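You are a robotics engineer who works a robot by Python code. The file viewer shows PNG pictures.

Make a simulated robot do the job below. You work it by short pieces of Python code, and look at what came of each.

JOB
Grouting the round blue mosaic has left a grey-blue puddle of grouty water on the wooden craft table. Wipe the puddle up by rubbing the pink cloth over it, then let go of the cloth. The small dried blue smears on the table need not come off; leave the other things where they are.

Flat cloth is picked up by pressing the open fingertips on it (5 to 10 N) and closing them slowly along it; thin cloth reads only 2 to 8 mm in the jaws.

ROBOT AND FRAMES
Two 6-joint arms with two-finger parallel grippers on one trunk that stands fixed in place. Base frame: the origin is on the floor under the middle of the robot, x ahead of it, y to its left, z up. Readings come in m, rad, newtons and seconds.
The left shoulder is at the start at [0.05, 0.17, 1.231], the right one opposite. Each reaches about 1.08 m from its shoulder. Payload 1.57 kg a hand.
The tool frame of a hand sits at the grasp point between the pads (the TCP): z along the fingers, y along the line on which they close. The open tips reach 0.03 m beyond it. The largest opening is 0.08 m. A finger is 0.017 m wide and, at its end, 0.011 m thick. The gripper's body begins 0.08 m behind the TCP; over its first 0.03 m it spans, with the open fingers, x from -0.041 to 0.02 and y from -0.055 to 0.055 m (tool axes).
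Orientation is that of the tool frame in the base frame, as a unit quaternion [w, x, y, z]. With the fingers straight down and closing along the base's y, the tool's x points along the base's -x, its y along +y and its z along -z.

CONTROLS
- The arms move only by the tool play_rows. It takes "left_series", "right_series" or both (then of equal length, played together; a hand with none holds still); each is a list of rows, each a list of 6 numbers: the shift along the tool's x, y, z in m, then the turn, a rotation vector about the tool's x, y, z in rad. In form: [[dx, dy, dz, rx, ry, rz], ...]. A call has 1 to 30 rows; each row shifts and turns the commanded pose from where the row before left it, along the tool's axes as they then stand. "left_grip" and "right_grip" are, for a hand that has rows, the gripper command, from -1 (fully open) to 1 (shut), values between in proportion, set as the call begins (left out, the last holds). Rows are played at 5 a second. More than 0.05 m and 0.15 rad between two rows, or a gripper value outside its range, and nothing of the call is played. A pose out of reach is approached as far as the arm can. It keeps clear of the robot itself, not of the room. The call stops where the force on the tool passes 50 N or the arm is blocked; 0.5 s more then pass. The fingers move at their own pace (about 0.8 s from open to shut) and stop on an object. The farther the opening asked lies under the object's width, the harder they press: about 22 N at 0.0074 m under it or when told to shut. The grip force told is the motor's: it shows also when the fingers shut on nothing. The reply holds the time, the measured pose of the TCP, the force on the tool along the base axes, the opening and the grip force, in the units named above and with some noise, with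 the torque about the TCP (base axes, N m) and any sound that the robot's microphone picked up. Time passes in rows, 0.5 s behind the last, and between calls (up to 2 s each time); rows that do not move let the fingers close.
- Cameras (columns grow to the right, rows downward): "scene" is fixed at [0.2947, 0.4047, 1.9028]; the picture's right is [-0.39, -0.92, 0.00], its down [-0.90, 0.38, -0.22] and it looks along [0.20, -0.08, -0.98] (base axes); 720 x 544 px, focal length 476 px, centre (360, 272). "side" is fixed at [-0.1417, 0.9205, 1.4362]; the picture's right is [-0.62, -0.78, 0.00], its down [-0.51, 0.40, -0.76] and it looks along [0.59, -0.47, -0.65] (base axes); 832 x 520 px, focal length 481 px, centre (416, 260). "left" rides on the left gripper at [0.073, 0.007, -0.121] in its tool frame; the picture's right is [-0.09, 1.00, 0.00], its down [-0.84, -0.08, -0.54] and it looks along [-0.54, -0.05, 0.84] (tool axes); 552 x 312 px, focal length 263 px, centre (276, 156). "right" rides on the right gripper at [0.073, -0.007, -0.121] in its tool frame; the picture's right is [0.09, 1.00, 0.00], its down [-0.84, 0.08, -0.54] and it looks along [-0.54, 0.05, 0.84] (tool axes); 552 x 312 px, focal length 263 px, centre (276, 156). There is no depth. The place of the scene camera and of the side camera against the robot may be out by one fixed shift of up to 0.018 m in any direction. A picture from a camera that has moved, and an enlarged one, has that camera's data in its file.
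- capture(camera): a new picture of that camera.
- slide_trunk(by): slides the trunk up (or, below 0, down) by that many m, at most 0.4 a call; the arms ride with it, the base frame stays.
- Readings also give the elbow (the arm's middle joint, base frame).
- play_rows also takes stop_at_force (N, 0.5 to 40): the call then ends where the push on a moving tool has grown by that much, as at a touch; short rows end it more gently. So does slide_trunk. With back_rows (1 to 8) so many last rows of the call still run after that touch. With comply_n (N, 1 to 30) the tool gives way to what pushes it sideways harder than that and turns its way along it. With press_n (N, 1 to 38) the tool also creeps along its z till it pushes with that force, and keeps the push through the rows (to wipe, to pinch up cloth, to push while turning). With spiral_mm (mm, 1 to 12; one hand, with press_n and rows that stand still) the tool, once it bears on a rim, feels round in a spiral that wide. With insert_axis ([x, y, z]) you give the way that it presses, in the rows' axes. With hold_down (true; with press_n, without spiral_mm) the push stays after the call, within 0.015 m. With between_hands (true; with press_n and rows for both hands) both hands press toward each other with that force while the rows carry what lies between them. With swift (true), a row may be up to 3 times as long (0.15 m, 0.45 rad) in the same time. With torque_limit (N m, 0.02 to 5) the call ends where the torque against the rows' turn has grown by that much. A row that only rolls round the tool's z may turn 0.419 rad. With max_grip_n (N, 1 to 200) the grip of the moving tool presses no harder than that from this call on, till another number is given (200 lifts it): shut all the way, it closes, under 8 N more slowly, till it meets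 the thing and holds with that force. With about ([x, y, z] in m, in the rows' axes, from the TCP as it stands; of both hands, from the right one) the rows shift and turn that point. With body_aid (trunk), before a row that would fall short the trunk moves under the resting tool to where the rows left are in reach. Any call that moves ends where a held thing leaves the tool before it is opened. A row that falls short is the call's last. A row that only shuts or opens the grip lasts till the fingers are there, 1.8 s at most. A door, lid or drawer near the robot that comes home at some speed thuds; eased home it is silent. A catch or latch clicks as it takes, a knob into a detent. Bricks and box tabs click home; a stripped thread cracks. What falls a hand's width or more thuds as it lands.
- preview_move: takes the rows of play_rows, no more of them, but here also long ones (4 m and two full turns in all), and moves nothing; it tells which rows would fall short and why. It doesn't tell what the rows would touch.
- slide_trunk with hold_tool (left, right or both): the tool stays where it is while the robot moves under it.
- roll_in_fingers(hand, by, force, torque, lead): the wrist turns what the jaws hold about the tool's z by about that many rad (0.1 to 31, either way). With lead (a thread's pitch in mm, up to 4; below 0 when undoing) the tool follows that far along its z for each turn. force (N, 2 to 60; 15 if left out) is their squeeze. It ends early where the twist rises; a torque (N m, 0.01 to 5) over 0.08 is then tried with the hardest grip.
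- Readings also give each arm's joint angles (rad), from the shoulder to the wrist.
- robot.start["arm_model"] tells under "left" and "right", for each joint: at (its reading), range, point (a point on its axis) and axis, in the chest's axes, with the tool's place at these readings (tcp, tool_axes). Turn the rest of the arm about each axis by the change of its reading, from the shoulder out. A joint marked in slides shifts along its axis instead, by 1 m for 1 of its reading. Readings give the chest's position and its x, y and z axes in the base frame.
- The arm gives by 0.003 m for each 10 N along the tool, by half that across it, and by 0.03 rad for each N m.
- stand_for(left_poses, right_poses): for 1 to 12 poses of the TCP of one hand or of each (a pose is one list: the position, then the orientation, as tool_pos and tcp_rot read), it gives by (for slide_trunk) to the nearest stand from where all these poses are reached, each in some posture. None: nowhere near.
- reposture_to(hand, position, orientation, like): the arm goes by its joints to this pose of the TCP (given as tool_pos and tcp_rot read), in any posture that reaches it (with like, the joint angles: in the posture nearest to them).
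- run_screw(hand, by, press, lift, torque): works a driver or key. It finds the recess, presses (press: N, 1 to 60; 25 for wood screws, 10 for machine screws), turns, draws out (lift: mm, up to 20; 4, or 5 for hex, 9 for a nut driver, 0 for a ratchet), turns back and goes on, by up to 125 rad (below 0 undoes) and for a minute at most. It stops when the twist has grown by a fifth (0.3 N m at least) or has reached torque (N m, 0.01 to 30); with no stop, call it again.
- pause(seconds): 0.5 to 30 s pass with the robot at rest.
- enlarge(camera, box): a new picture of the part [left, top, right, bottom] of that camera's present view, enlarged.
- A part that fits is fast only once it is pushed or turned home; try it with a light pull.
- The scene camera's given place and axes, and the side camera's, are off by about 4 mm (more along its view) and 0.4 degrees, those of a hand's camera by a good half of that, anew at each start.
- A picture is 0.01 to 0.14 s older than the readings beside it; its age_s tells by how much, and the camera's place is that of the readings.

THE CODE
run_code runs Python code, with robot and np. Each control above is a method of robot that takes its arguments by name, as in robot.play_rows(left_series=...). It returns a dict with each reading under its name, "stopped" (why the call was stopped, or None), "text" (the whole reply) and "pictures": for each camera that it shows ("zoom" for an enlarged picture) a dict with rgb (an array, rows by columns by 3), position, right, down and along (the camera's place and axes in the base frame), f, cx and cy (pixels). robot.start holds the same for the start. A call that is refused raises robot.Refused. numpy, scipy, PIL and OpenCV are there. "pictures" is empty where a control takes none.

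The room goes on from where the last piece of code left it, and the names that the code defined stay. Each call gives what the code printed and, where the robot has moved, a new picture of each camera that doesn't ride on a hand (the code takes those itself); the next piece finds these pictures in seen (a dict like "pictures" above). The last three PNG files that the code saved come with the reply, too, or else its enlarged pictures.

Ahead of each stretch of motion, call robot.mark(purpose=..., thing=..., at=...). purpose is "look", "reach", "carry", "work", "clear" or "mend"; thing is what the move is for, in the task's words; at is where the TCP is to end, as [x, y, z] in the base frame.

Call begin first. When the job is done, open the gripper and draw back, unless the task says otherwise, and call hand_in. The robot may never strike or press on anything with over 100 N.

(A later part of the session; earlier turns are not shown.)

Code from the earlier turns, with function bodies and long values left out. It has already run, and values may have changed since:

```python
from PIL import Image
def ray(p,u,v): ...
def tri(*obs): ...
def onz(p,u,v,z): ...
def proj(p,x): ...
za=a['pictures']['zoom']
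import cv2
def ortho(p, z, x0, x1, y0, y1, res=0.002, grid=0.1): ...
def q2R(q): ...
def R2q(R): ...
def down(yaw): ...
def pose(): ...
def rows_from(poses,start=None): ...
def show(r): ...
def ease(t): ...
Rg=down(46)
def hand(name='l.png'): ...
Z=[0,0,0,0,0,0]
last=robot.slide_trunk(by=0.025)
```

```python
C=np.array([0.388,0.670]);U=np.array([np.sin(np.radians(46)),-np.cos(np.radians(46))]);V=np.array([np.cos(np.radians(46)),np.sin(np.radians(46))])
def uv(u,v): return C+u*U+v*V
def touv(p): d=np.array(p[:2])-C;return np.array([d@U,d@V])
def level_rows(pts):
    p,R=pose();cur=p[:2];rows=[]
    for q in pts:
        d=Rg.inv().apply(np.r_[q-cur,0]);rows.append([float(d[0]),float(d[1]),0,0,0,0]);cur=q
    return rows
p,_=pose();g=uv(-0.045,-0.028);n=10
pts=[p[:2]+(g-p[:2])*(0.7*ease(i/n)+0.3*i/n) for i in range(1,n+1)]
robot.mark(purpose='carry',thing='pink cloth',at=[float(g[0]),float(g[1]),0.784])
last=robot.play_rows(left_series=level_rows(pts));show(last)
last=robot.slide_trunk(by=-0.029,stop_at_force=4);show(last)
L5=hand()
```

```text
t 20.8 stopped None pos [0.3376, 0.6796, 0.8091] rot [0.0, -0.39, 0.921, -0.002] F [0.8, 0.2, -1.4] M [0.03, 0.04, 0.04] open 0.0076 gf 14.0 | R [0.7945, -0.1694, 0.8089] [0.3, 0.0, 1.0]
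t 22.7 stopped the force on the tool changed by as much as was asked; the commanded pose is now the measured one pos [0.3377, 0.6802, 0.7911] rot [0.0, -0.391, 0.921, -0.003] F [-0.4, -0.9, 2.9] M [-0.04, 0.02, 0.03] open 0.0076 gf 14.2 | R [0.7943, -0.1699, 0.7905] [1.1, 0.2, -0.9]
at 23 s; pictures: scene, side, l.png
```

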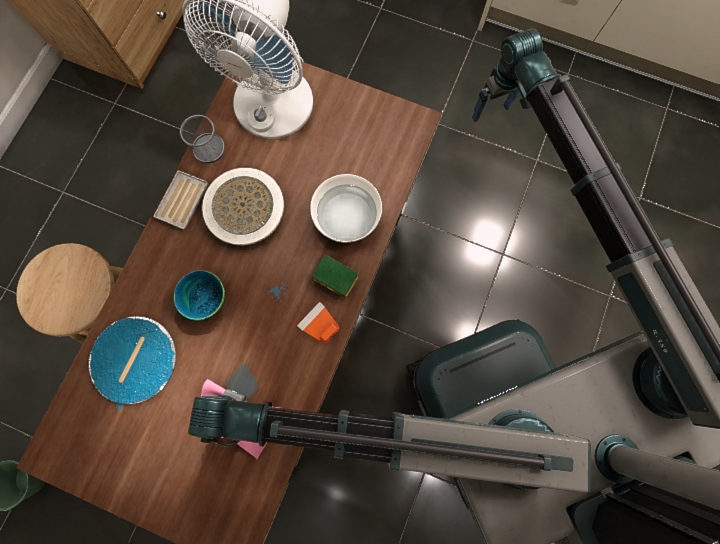

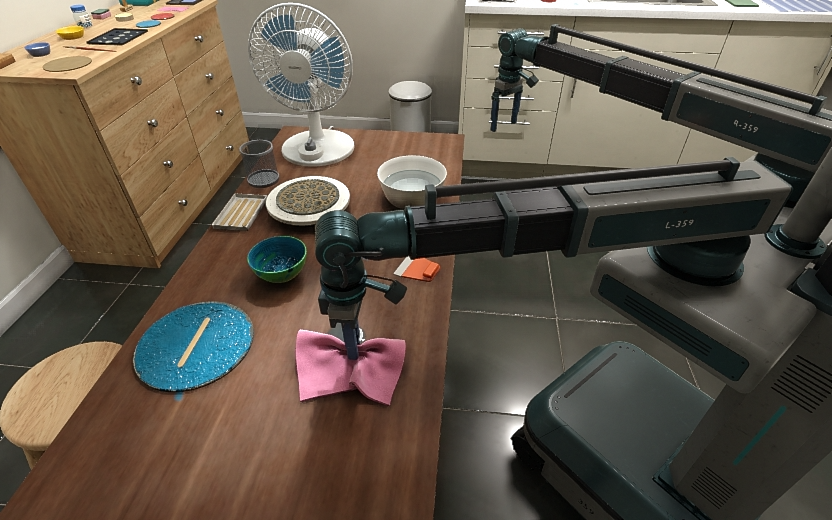

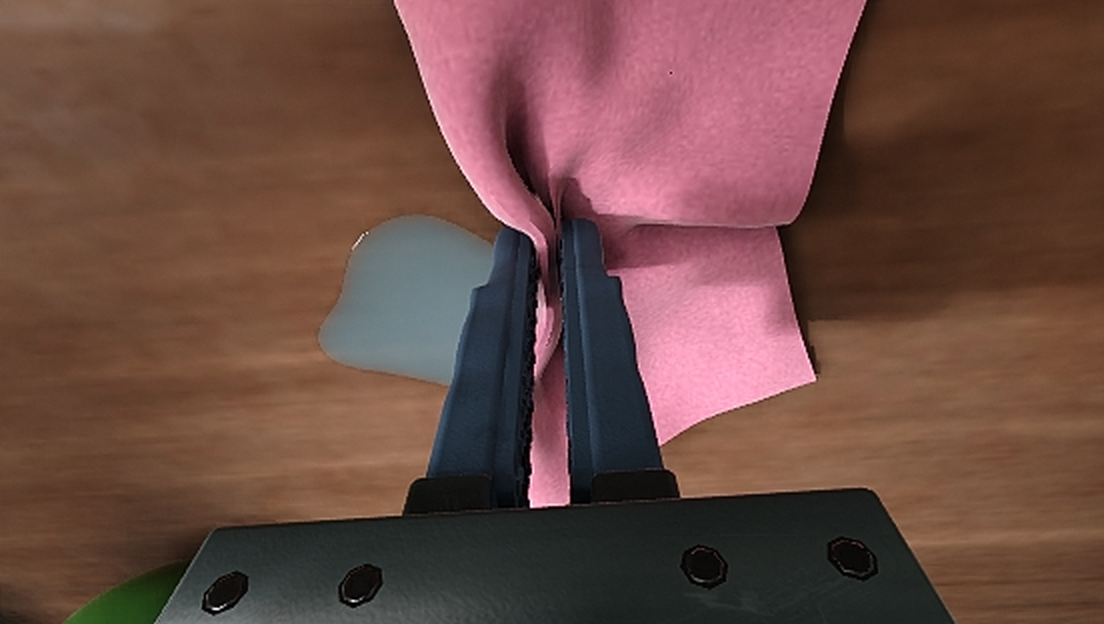

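```python
from scipy.interpolate import CubicSpline
def path(wps,step=0.02):
    p,_=pose();W=np.array([touv(p)]+list(wps))
    d=np.r_[0,np.cumsum(np.linalg.norm(np.diff(W,axis=0),axis=1))]
    from scipy.interpolate import PchipInterpolator
    cs=PchipInterpolator(d,W);n=int(np.ceil(d[-1]/step))
    return [uv(*cs(s)) for s in np.linspace(0,d[-1],n+1)[1:]]
e=uv(-0.055,-0.004)
robot.mark(purpose='work',thing='puddle of grouty water',at=[float(e[0]),float(e[1]),0.789])
try:
    last=robot.slide_trunk(by=-0.0025);show(last)
except robot.Refused as ex: print('refused',ex)
pts=path([(0.045,-0.028),(0.06,-0.017),(0.048,-0.008),(-0.055,-0.004)],0.016)
print(len(pts))
last=robot.play_rows(left_series=level_rows(pts));show(last)
print(last['text'])
L6=hand()
```

```text
t 23.3 stopped None pos [0.3363, 0.6789, 0.7873] rot [0.0, -0.39, 0.921, -0.002] F [0.8, 0.4, 8.0] M [0.05, 0.03, -0.01] open 0.0075 gf 13.3 | R [0.7944, -0.1695, 0.7867] [-0.6, 0.0, -0.3]
15
t 26.7 stopped None pos [0.3458, 0.705, 0.7888] rot [0.001, -0.391, 0.92, -0.005] F [1.3, -2.2, 5.3] M [-0.02, 0.0, 0.01] open 0.0075 gf 13.4 | R [0.7945, -0.1696, 0.7867] [-0.9, -0.2, -0.9]
time: 26.7
left_tool_pos: [0.3458, 0.705, 0.7888]
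left_tcp_rot: [0.001, -0.391, 0.92, -0.005]
left_wrist_force: [1.3, -2.2, 5.3]
left_moment: [-0.02, 0.0, 0.01]
left_opening: 0.0075
left_gripper_force: 13.4
left_joint angles: [1.068, 0.0, 0.089, 0.122, 0.009, -1.574, -0.267]
left_elbow: [0.2974, 0.6167, 1.0096]
right_tool_pos: [0.7945, -0.1696, 0.7867]
right_tcp_rot: [0.0, 0.0, 1.0, 0.0]
right_wrist_force: [-0.9, -0.2, -0.9]
right_moment: [0.02, 0.0, 0.0]
right_opening: 0.08
right_gripper_force: 0.1
right_joint angles: [0.0, 0.0, 0.148, 0.194, 0.0, -1.573, 0.0]
right_elbow: [0.6929, -0.1696, 1.0092]
left joints allow a turn about the tool's z of: [2.618, -3.142]
trunk travel left (down, up): [-0.515, 0.455]
chest position: [0.0025, 0.0008, 1.0098]
chest axes: [[1.0, -0.0001, -0.0011], [0.0001, 1.0, -0.0003], [0.0011, 0.0003, 1.0]]
at 27 s; pictures: scene, side, l.png
```

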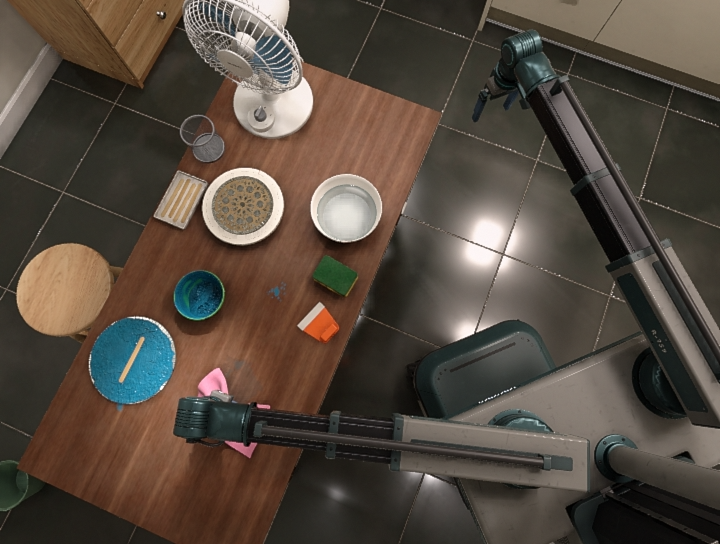

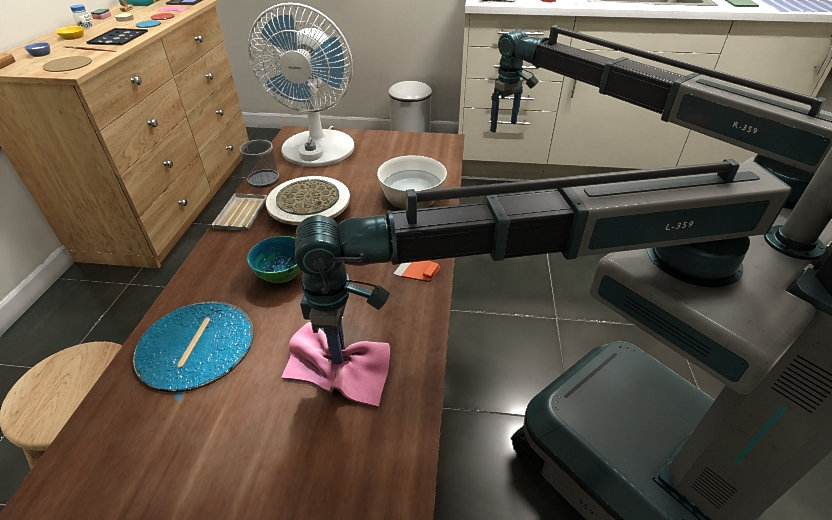

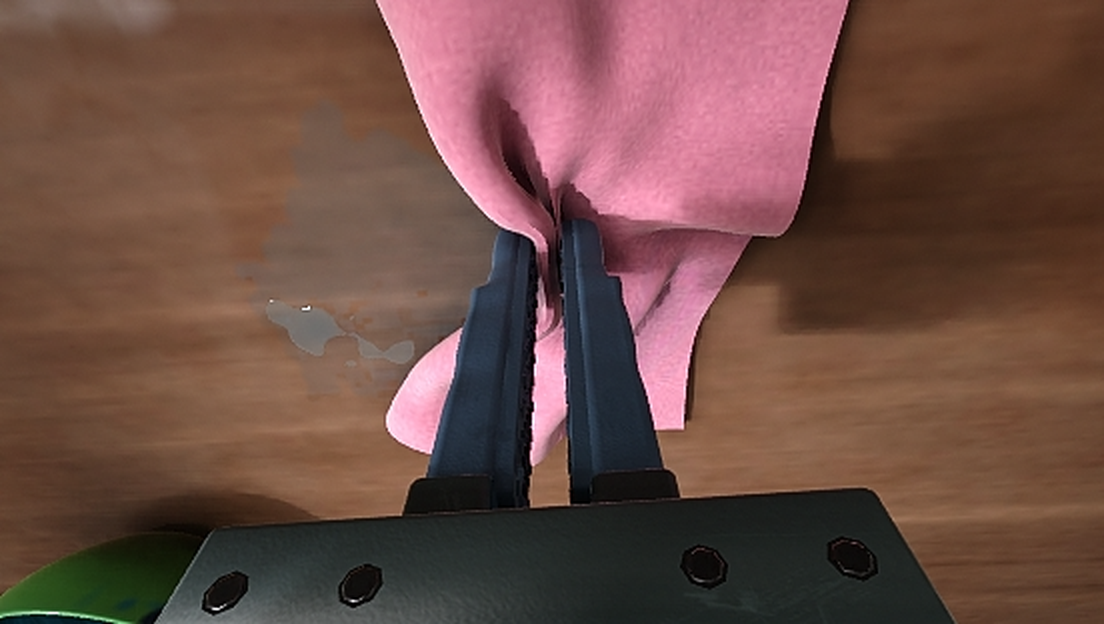

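```python
def orthouv(p,z=0.751,off=(0,0),ur=(-0.16,0.16),vr=(-0.12,0.14),res=0.0004,grid=0.04,gain=1.0):
    # right = -u (as in the hand camera), down = +v
    us=np.arange(ur[1],ur[0],-res);vs=np.arange(vr[0],vr[1],res)
    Vv,Uu=np.meshgrid(vs,us,indexing='ij')
    XY=C+np.array(off)+Uu[...,None]*U+Vv[...,None]*V
    D=np.concatenate([XY,np.full(Uu.shape+(1,),z)],-1)-p['position']
    w=D@p['along'];u=p['cx']+p['f']*(D@p['right'])/w;v=p['cy']+p['f']*(D@p['down'])/w
    im=cv2.remap(np.ascontiguousarray(p['rgb']),(u-0.5).astype(np.float32),(v-0.5).astype(np.float32),cv2.INTER_CUBIC)
    im=np.clip(im*gain,0,255).astype(np.uint8)
    for a_ in np.arange(ur[0],ur[1]+1e-6,grid):
        c=int((ur[1]-a_)/res);cv2.putText(im,'%.2f'%a_,(c-12,12),0,0.4,(255,255,0))
        for b_ in np.arange(vr[0],vr[1]+1e-6,grid):
            r=int((b_-vr[0])/res);cv2.circle(im,(c,r),1,(255,255,0),-1);cv2.putText(im,'%.2f'%b_,(2,r+4),0,0.4,(255,255,0))
    return im
Image.fromarray(orthouv(L6,gain=1.4)).save('o1.png')
zz=robot.enlarge(camera='left',box=[60,30,300,230])['pictures']['zoom']
Image.fromarray(zz['rgb']).save('z.png')
```

```text
at 27 s; pictures: o1.png, z.png
```

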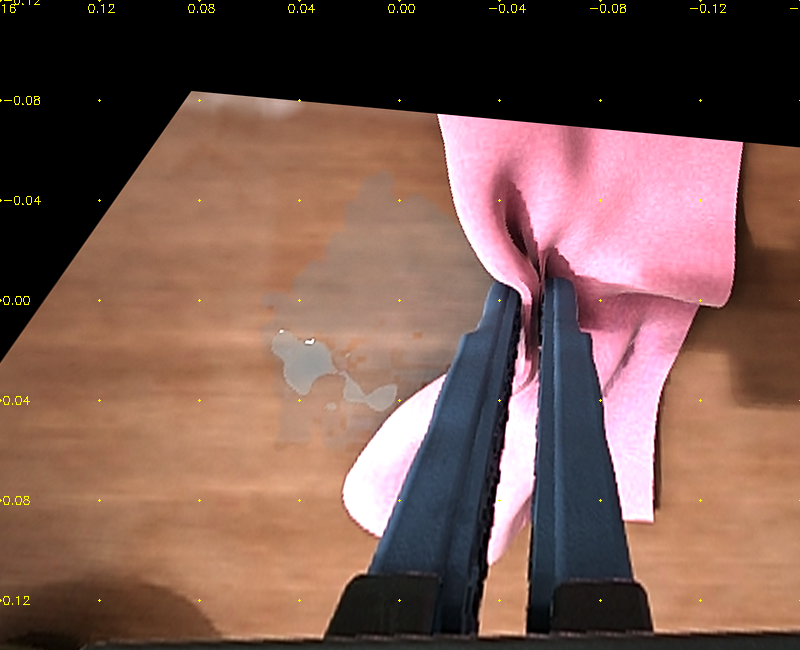

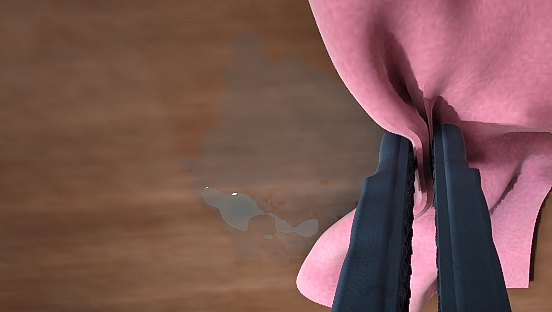

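```python
e=uv(-0.06,0.035)
robot.mark(purpose='work',thing='puddle of grouty water',at=[float(e[0]),float(e[1]),0.788])
pts=path([(-0.056,0.008),(-0.04,0.017),(0.048,0.019),(0.062,0.030),(0.046,0.042),(-0.03,0.042),(-0.06,0.035)],0.015)
print(len(pts))
last=robot.play_rows(left_series=level_rows(pts));show(last)
L7=hand()
Image.fromarray(orthouv(L7,gain=1.4)).save('o1.png')
```

```text
18
t 30.8 stopped None pos [0.3716, 0.7374, 0.789] rot [0.002, -0.39, 0.921, -0.004] F [1.8, -2.2, 5.4] M [0.0, -0.04, 0.02] open 0.0075 gf 13.7 | R [0.7946, -0.1696, 0.7866] [-0.6, -0.8, -0.1]
at 31 s; pictures: scene, side, l.png, o1.png
```

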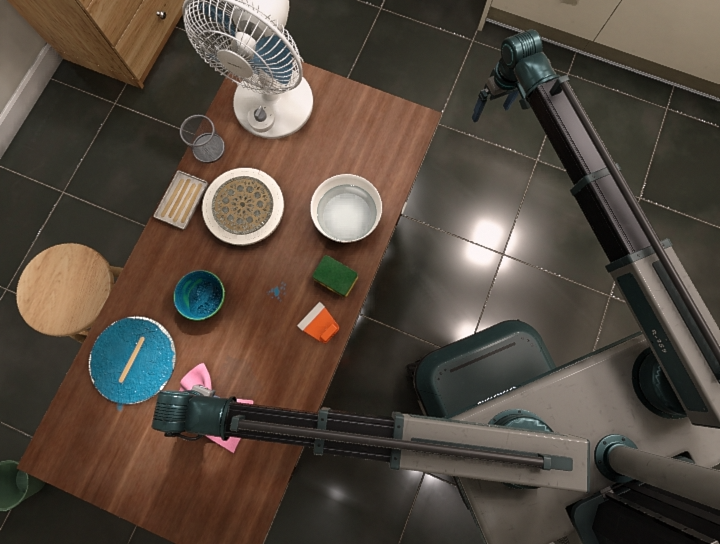

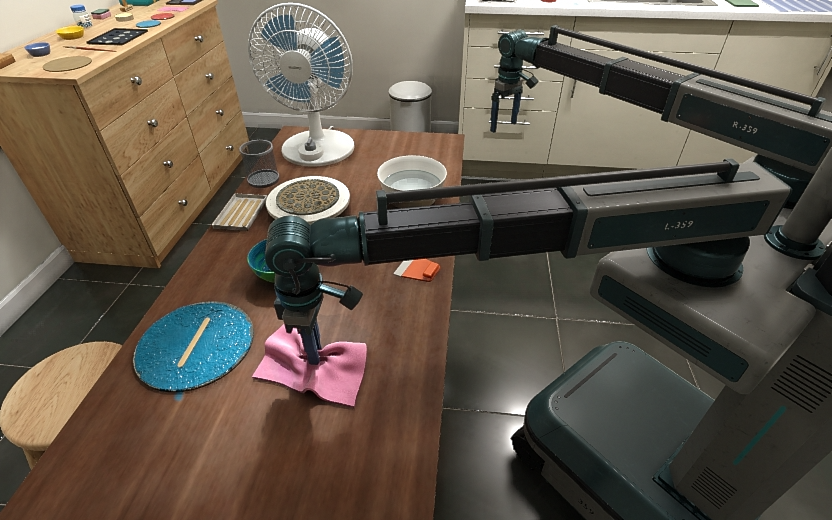

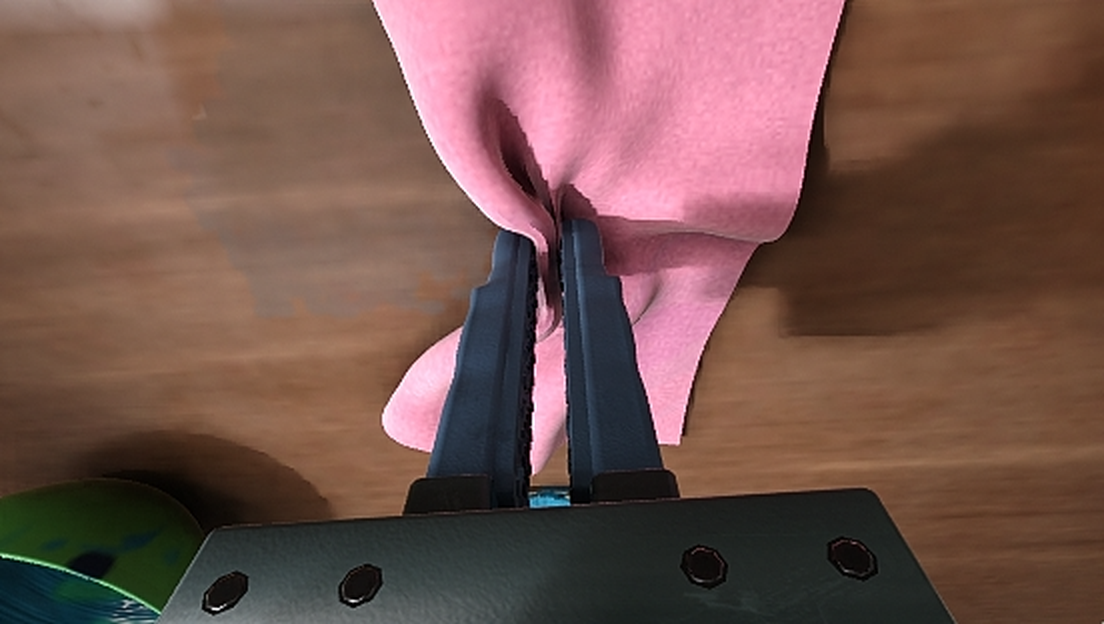

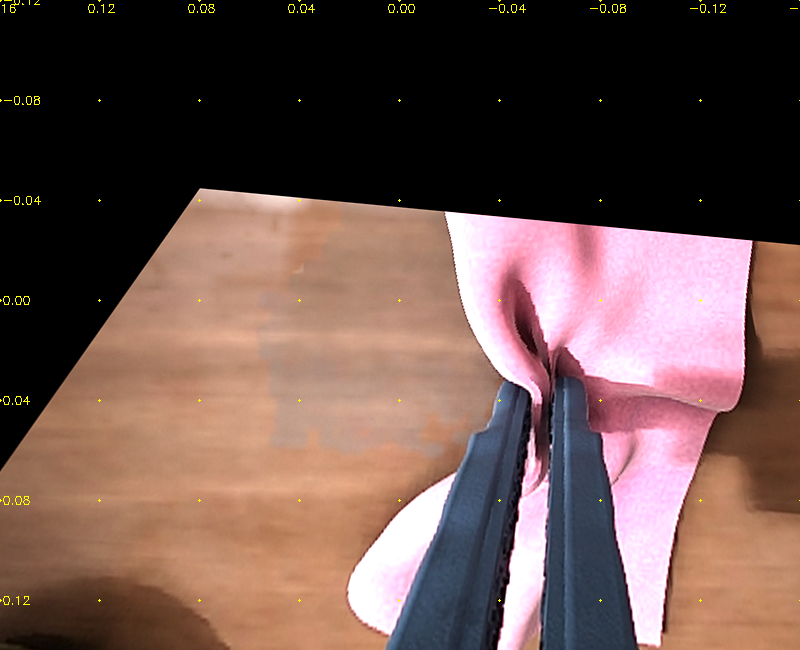

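```python
e=uv(-0.085,-0.035)
robot.mark(purpose='work',thing='puddle of grouty water',at=[float(e[0]),float(e[1]),0.788])
pts=path([(-0.04,0.048),(0.045,0.046),(0.063,0.033),(0.045,0.021),(-0.045,0.02),(-0.062,0.007),(-0.045,-0.006),(0.045,-0.007),(0.062,-0.02),(0.04,-0.035),(-0.085,-0.035)],0.0185)
print(len(pts))
last=robot.play_rows(left_series=level_rows(pts));show(last)
L8=hand()
Image.fromarray(orthouv(L8,gain=1.4)).save('o1.png')
zz=robot.enlarge(camera='scene',box=[170,320,310,430])['pictures']['zoom']
Image.fromarray(zz['rgb']).save('z.png')
```

```text
30
t 37.1 stopped None pos [0.3024, 0.7043, 0.7882] rot [0.001, -0.392, 0.92, -0.004] F [1.8, -1.0, 5.1] M [-0.04, -0.02, 0.01] open 0.0075 gf 14.2 | R [0.7945, -0.1696, 0.7867] [0.6, 0.0, 0.0]
at 37 s; pictures: scene, side, l.png, o1.png, z.png
```

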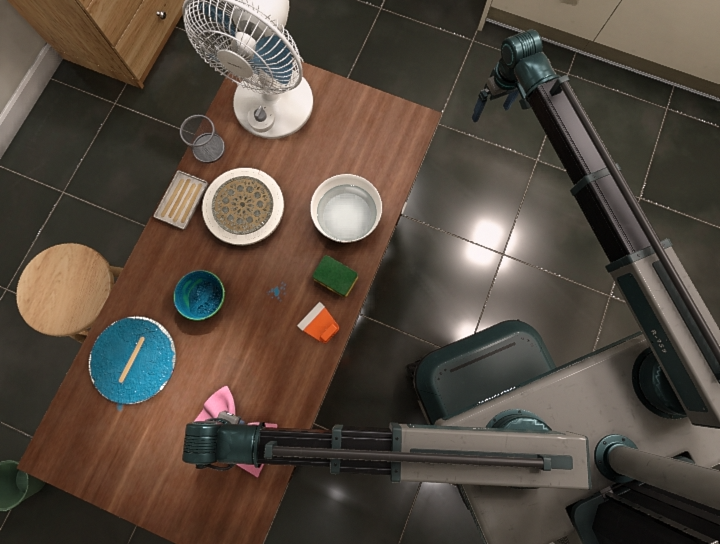

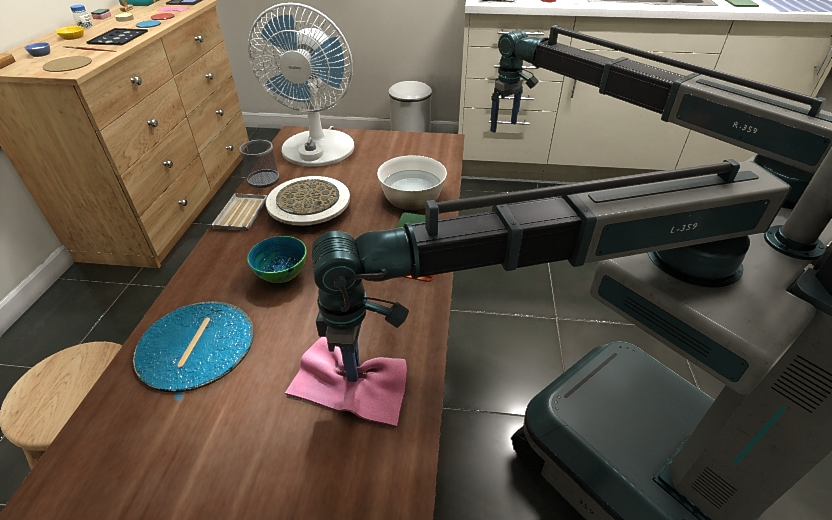

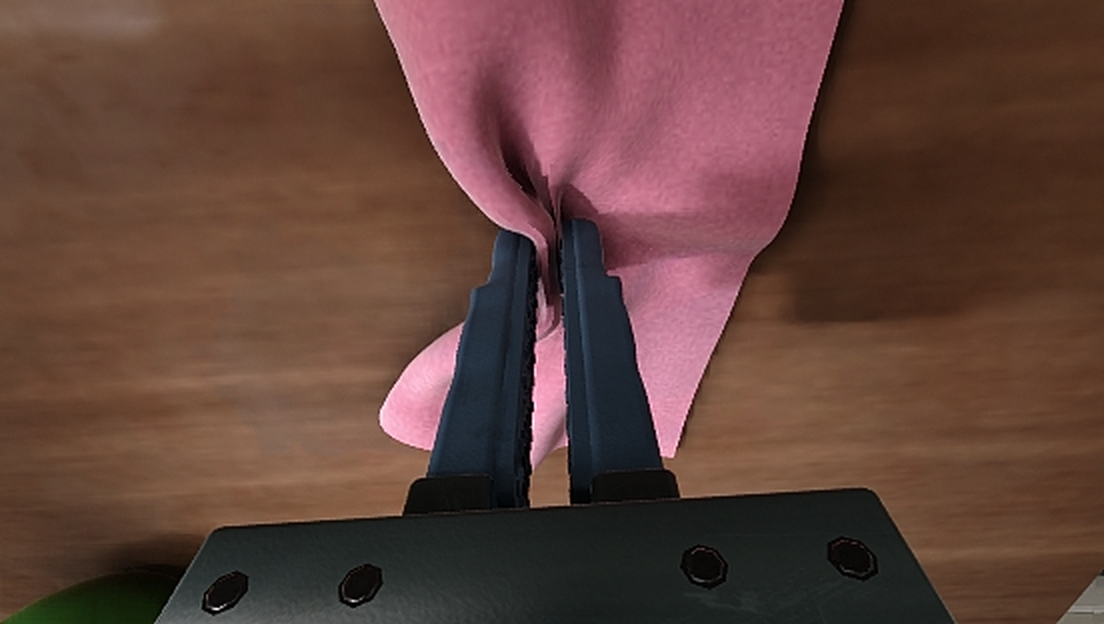

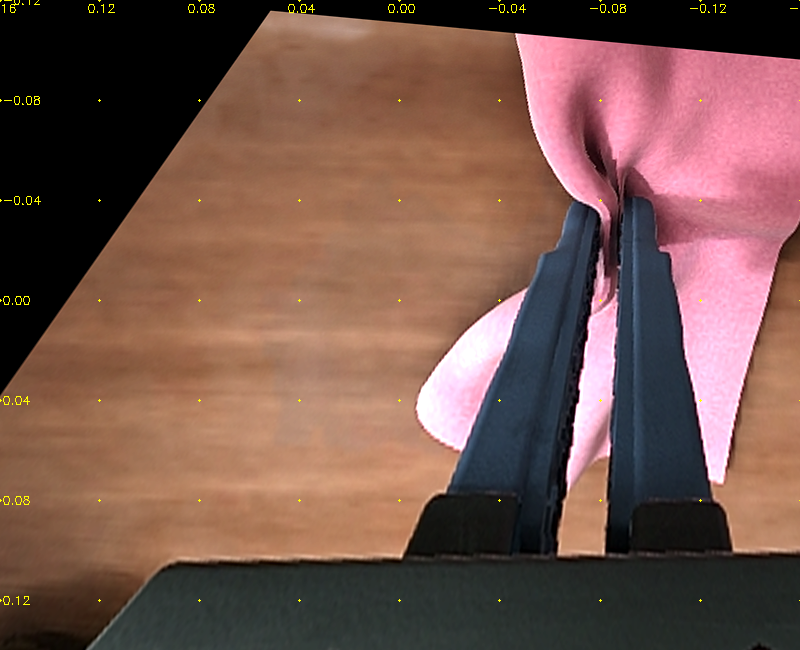

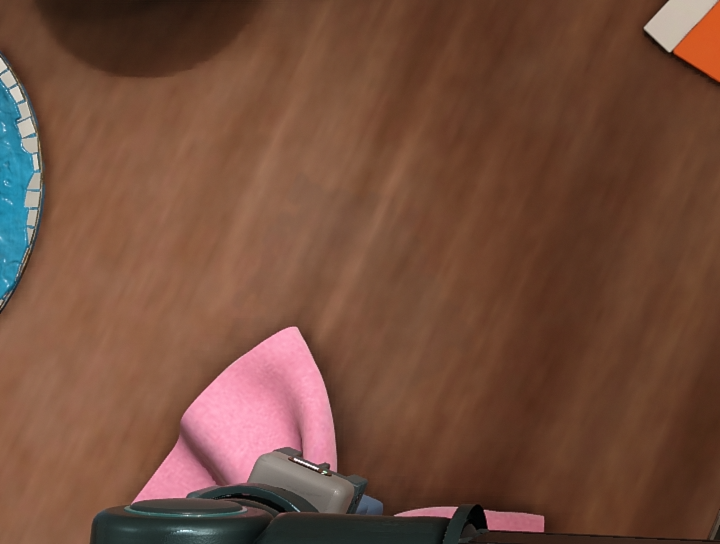

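```python
def ratio(p,**k):
    im=orthouv(p,**k).astype(np.float32)+1
    im=cv2.GaussianBlur(im,(0,0),2.5)
    r=im[...,2]/im[...,0]
    return cv2.applyColorMap(np.clip((r-0.45)/0.35*255,0,255).astype(np.uint8),cv2.COLORMAP_TURBO)[...,::-1]
T=[ratio(L6),ratio(L7),ratio(L8),ratio(zz,z=0.762,off=(0,-0.006))]
Image.fromarray(np.vstack([np.hstack(T[:2]),np.hstack(T[2:])])).resize((1200,975)).save('o1.png')
```

```text
at 37 s; pictures: o1.png
```

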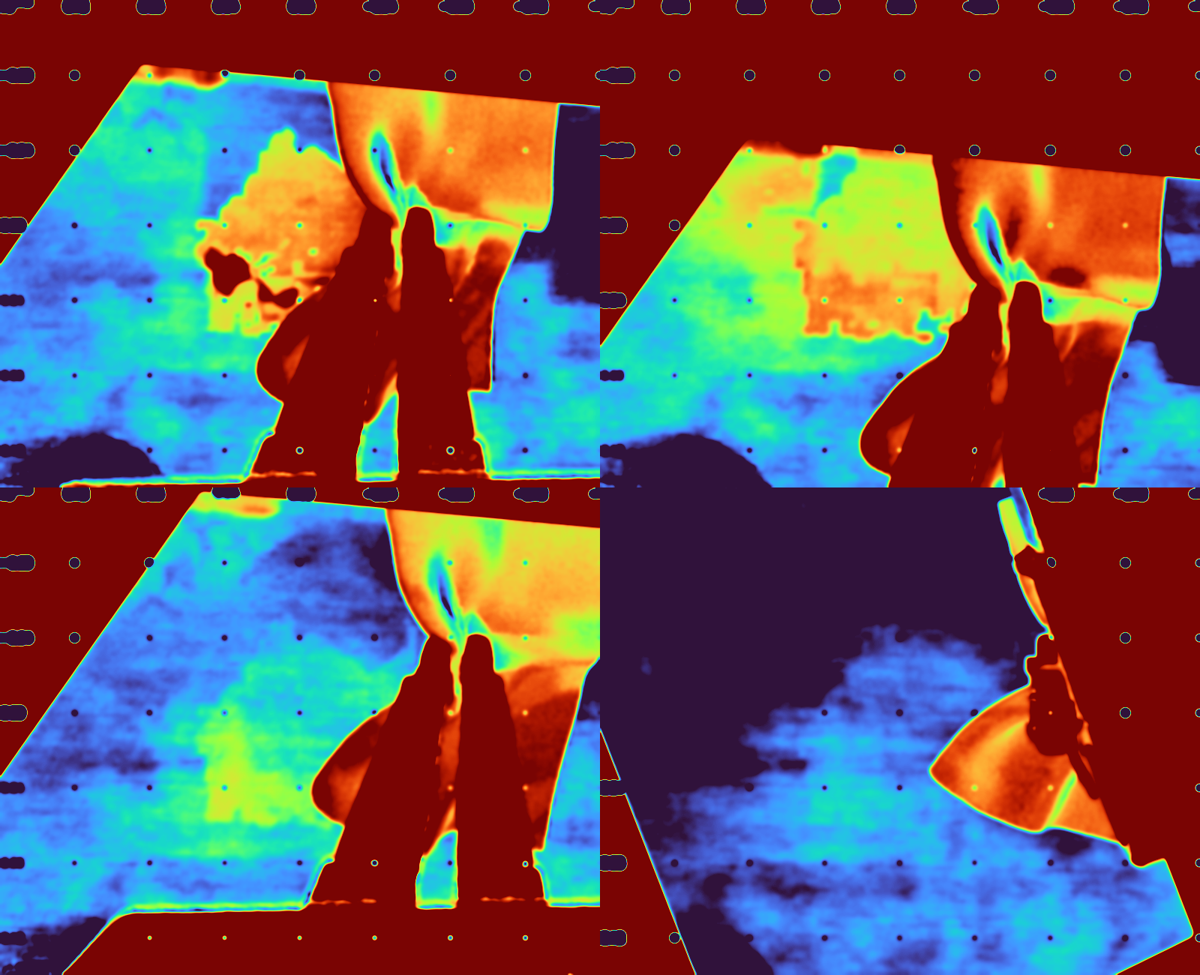

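```python
e=uv(-0.13,0.005)
robot.mark(purpose='work',thing='puddle of grouty water',at=[float(e[0]),float(e[1]),0.788])
pts=path([(-0.055,-0.018),(0.045,-0.012),(0.067,0.005),(0.066,0.03),(0.05,0.047),(0.0,0.048),(-0.02,0.035),(0.0,0.02),(0.048,0.015),(0.066,0.03),(0.048,0.045),(-0.04,0.028),(-0.13,0.005)],0.0205)
print(len(pts))
last=robot.play_rows(left_series=level_rows(pts));show(last)
L9=hand()
zz2=robot.enlarge(camera='scene',box=[170,320,310,430])['pictures']['zoom']
Image.fromarray(zz2['rgb']).save('z.png')
T=[orthouv(L9,gain=1.4),orthouv(zz2,z=0.762,off=(0,-0.006),gain=1.4),ratio(L9),ratio(zz2,z=0.762,off=(0,-0.006))]
Image.fromarray(np.vstack([np.hstack(T[:2]),np.hstack(T[2:])])).resize((1200,975)).save('o1.png')
```

```text
29
t 43.3 stopped None pos [0.2984, 0.7637, 0.7891] rot [0.002, -0.39, 0.921, -0.004] F [2.9, -0.5, 6.6] M [0.05, -0.02, -0.01] open 0.0075 gf 14.1 | R [0.7946, -0.1699, 0.7863] [-0.3, -0.2, -0.4]
at 43 s; pictures: scene, side, l.png, z.png, o1.png
```

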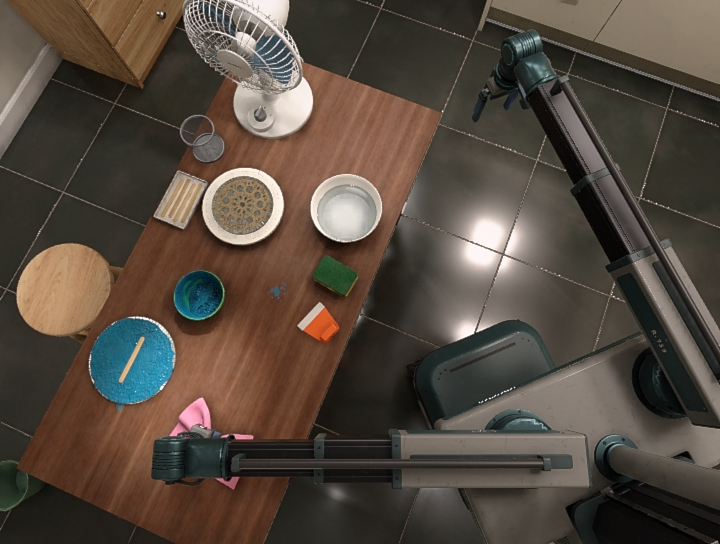

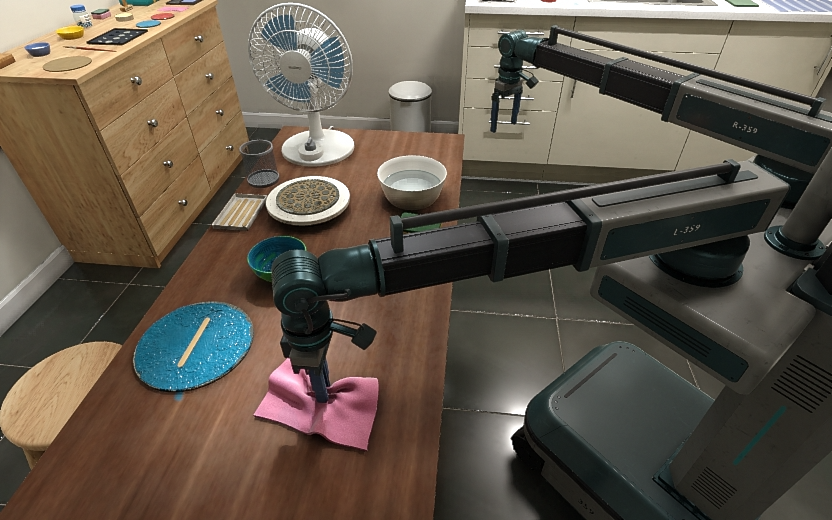

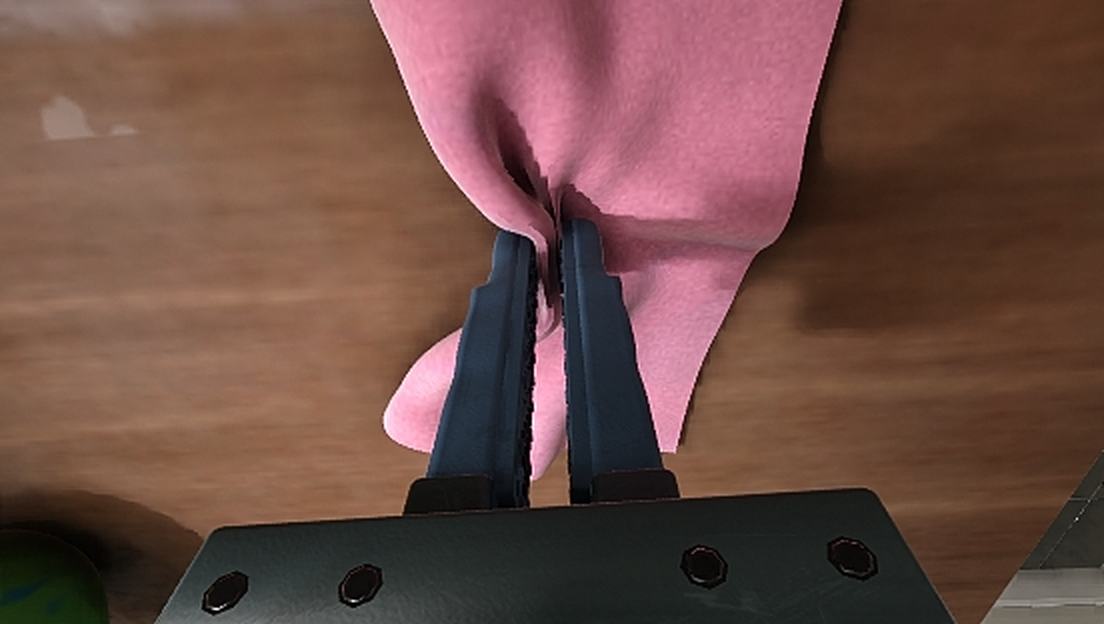

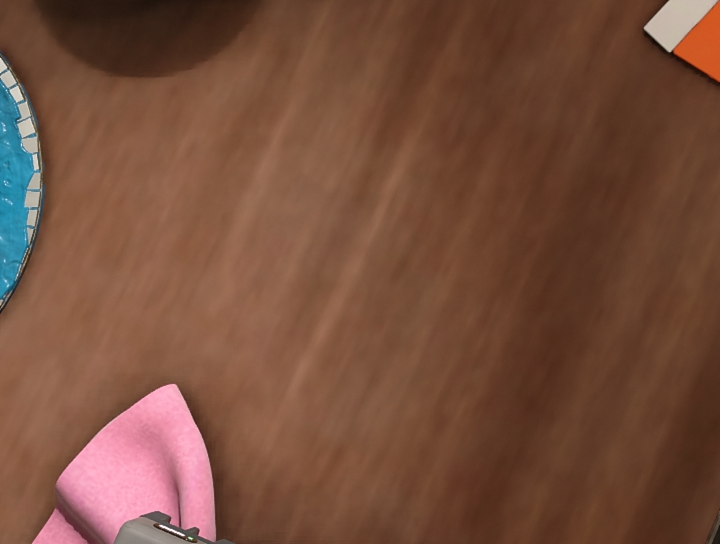

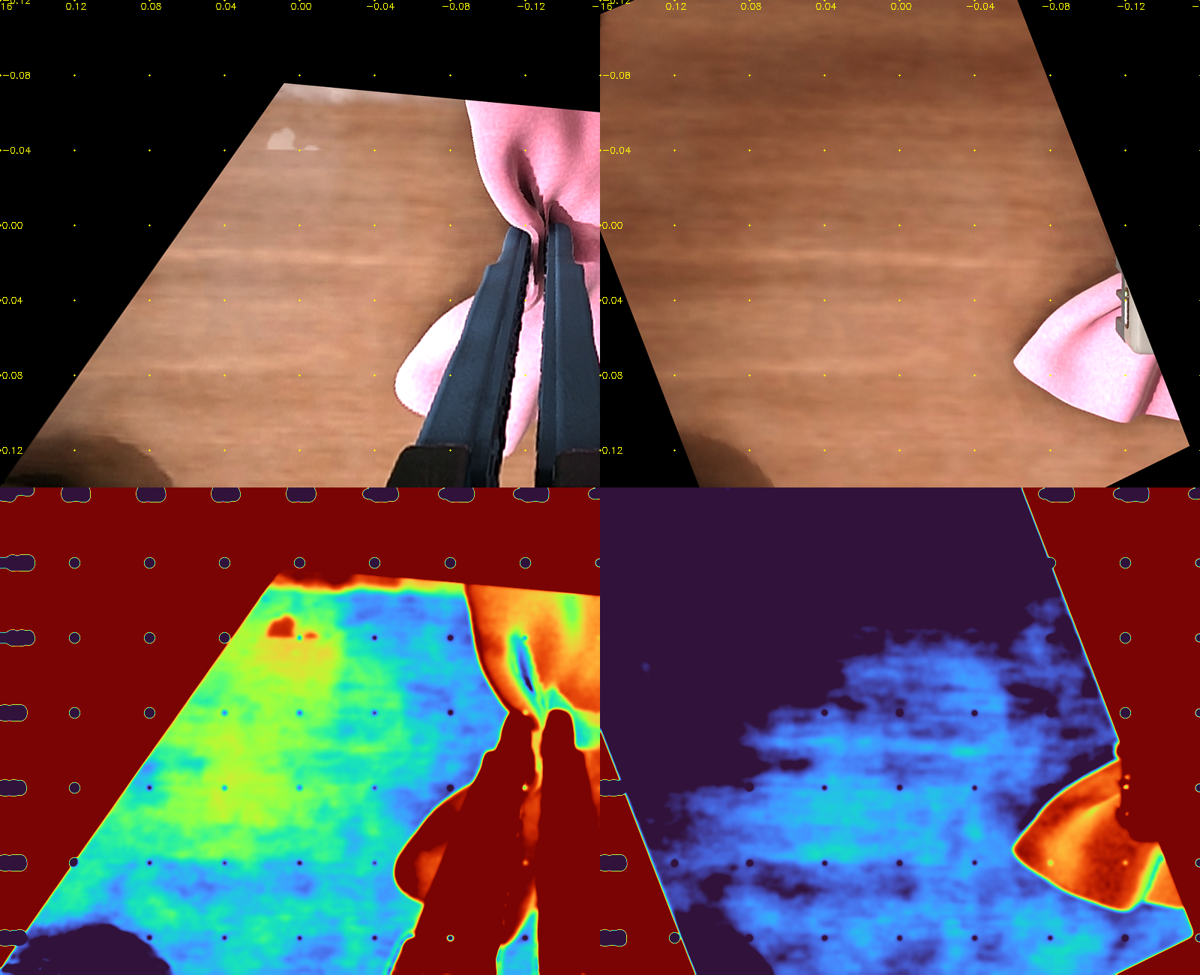

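```python
za2=robot.enlarge(camera='scene',box=[120,330,340,544])['pictures']['zoom']
A=cv2.GaussianBlur(za['rgb'].astype(np.float32),(0,0),1.5);B=cv2.GaussianBlur(za2['rgb'].astype(np.float32),(0,0),1.5)
gn=np.median(A[20:70,300:520]/B[20:70,300:520],axis=(0,1))
Dm=np.clip((B*gn-A)*10+128,0,255).astype(np.uint8)
Image.fromarray(np.hstack([za2['rgb'],Dm])).save('d.png')
z3=robot.enlarge(camera='left',box=[0,0,230,200])['pictures']['zoom']
Image.fromarray(z3['rgb']).resize((1104,624),Image.LANCZOS).save('z.png')
```

```text
at 43 s; pictures: d.png, z.png
```

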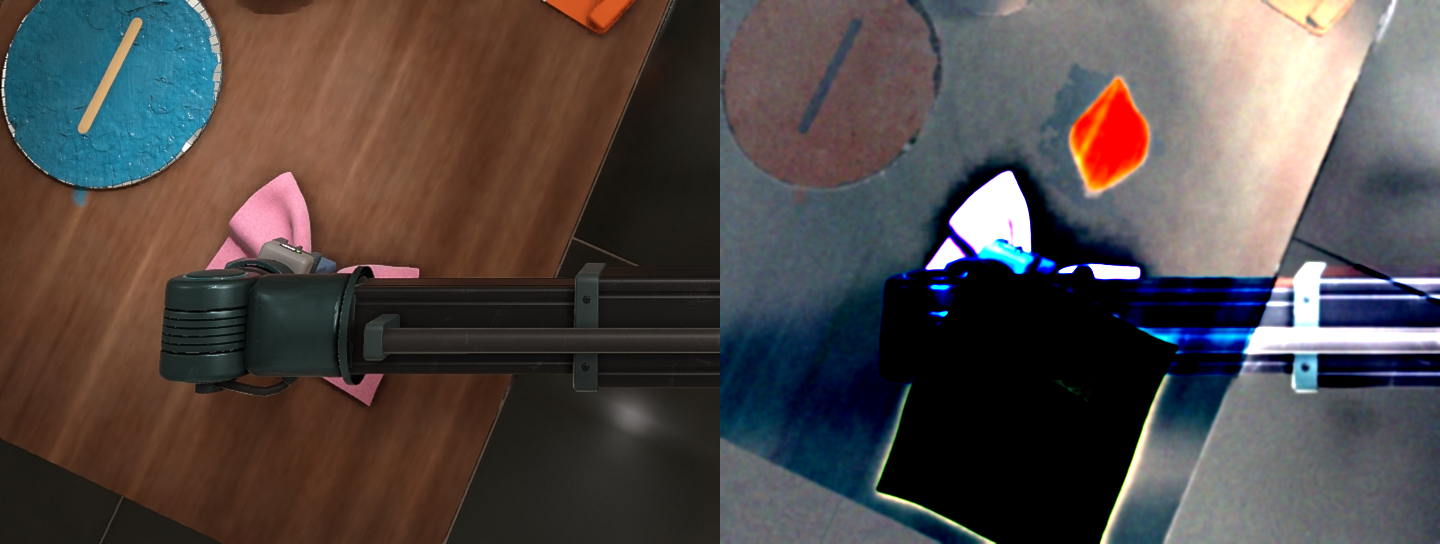

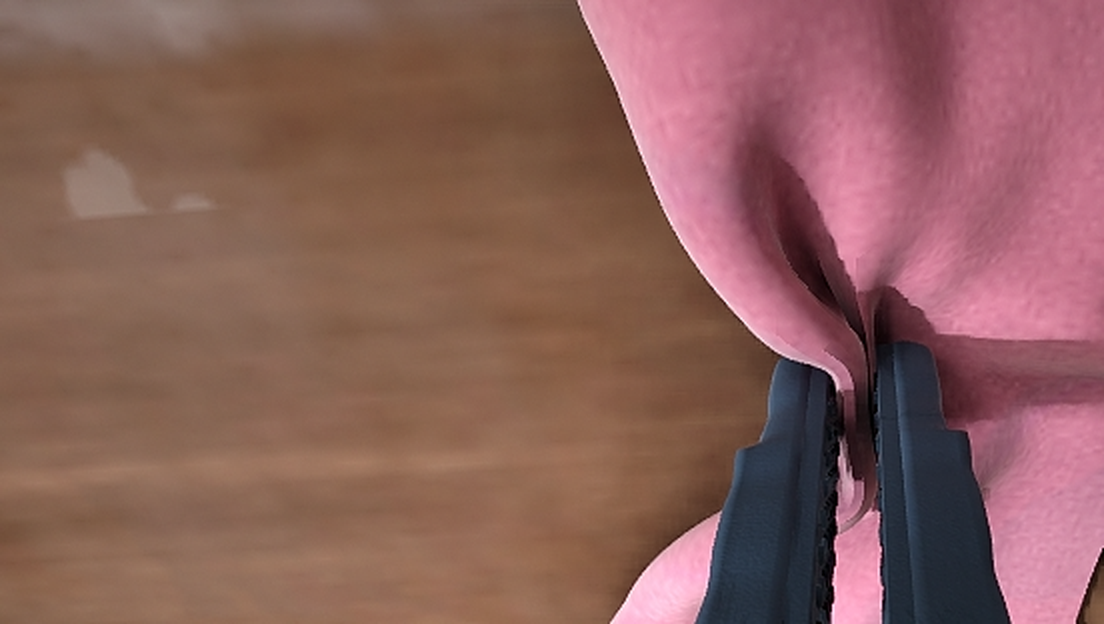

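```python
Dd=B*gn-A
def m(I,x,y,r=5): return I[y-r:y+r,x-r:x+r].mean((0,1))
for n,(x,y) in {'res1':(358,82),'res2':(348,103),'res3':(337,122),'res4':(370,88),'out1':(340,68),'out2':(325,92),'out3':(312,118),'out4':(372,55),'near':(405,190),'near2':(430,170)}.items():
    print(n,m(Dd,x,y),m(A,x,y))
print('puddle',m(A,390,139),'now',m(B*gn,390,139))
```

```text
res1 [-5.5486 -3.2029 -1.8182] [144.3179 101.6302  77.7377]
res2 [-5.916  -3.6222 -2.1725] [148.5919 102.1525  78.9002]
res3 [-6.879  -4.1688 -2.8346] [148.6446 101.9889  77.4732]
res4 [-4.8493 -2.5755 -0.8466] [136.8118  94.8606  71.7557]
out1 [-1.1384 -1.0431 -0.6326] [144.5976 102.5219  78.7814]
out2 [-1.9471 -1.571  -0.9973] [150.0286 105.3752  80.4731]
out3 [-3.2503 -2.5126 -2.174 ] [152.2504 105.8933  81.7327]
out4 [-0.371  -0.3013 -0.3386] [134.4189  93.6945  70.5404]
near [-1.0295 -0.9879 -0.5625] [125.0185  84.248   60.7579]
near2 [0.0999 0.0217 0.2005] [113.191   72.4825  50.2613]
puddle [87.3441 98.3127 98.5987] now [122.2426  80.1955  57.7767]
at 43 s; pictures: none, as the robot has not moved
```

```python
p,_=pose();g=uv(-0.205,-0.025);n=5
pts=[p[:2]+(g-p[:2])*(0.7*ease(i/n)+0.3*i/n) for i in range(1,n+1)]
robot.mark(purpose='carry',thing='pink cloth',at=[float(g[0]),float(g[1]),0.788])
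last=robot.play_rows(left_series=level_rows(pts));show(last)
robot.mark(purpose='clear',thing='pink cloth',at=[float(g[0]),float(g[1]),0.947])
last=robot.play_rows(left_series=[Z],left_grip=-1);show(last)
if last['left_opening']>0.05:
    last=robot.slide_trunk(by=0.16);show(last)
print(last['text'])
L10=hand()
zb2=robot.enlarge(camera='side',box=[220,290,480,520])['pictures']['zoom']
za3=robot.enlarge(camera='scene',box=[120,330,340,544])['pictures']['zoom']
Image.fromarray(zb2['rgb']).save('z.png');Image.fromarray(za3['rgb']).save('z2.png')
```

```text
t 44.7 stopped None pos [0.2222, 0.7938, 0.7882] rot [0.002, -0.39, 0.921, -0.004] F [3.2, -0.3, 6.6] M [-0.03, -0.05, -0.01] open 0.0075 gf 13.6 | R [0.7946, -0.1698, 0.7863] [0.0, 0.2, -0.1]
t 46.3 stopped None pos [0.2231, 0.7939, 0.7896] rot [0.001, -0.39, 0.921, -0.003] F [1.6, -2.5, 5.5] M [0.09, 0.11, 0.03] open 0.0791 gf 0.1 | R [0.7947, -0.1698, 0.7863] [-0.5, 0.9, 0.0]
t 48.7 stopped None pos [0.223, 0.795, 0.9491] rot [0.002, -0.39, 0.921, -0.003] F [0.1, -1.1, 0.6] M [-0.02, 0.03, 0.01] open 0.0796 gf 0.1 | R [0.7939, -0.1672, 0.9481] [-0.3, 0.0, -0.3]
time: 48.7
left_tool_pos: [0.223, 0.795, 0.9491]
left_tcp_rot: [0.002, -0.39, 0.921, -0.003]
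left_wrist_force: [0.1, -1.1, 0.6]
left_moment: [-0.02, 0.03, 0.01]
left_opening: 0.0796
left_gripper_force: 0.1
left_joint angles: [1.306, 0.0, 0.112, 0.136, 0.007, -1.574, -0.506]
left_elbow: [0.1928, 0.6984, 1.1679]
right_tool_pos: [0.7939, -0.1672, 0.9481]
right_tcp_rot: [0.0, 0.0, 1.0, -0.001]
right_wrist_force: [-0.3, 0.0, -0.3]
right_moment: [0.02, 0.03, 0.01]
right_opening: 0.08
right_gripper_force: 0.0
right_joint angles: [0.0, 0.0, 0.148, 0.194, 0.0, -1.573, 0.0]
right_elbow: [0.6936, -0.1683, 1.1702]
trunk travel left (down, up): [-0.675, 0.295]
chest position: [0.0013, 0.0016, 1.1691]
chest axes: [[1.0, 0.0, -0.001], [0.0, 1.0, -0.001], [0.001, 0.001, 1.0]]
at 49 s; pictures: scene, side, l.png, z.png, z2.png
```

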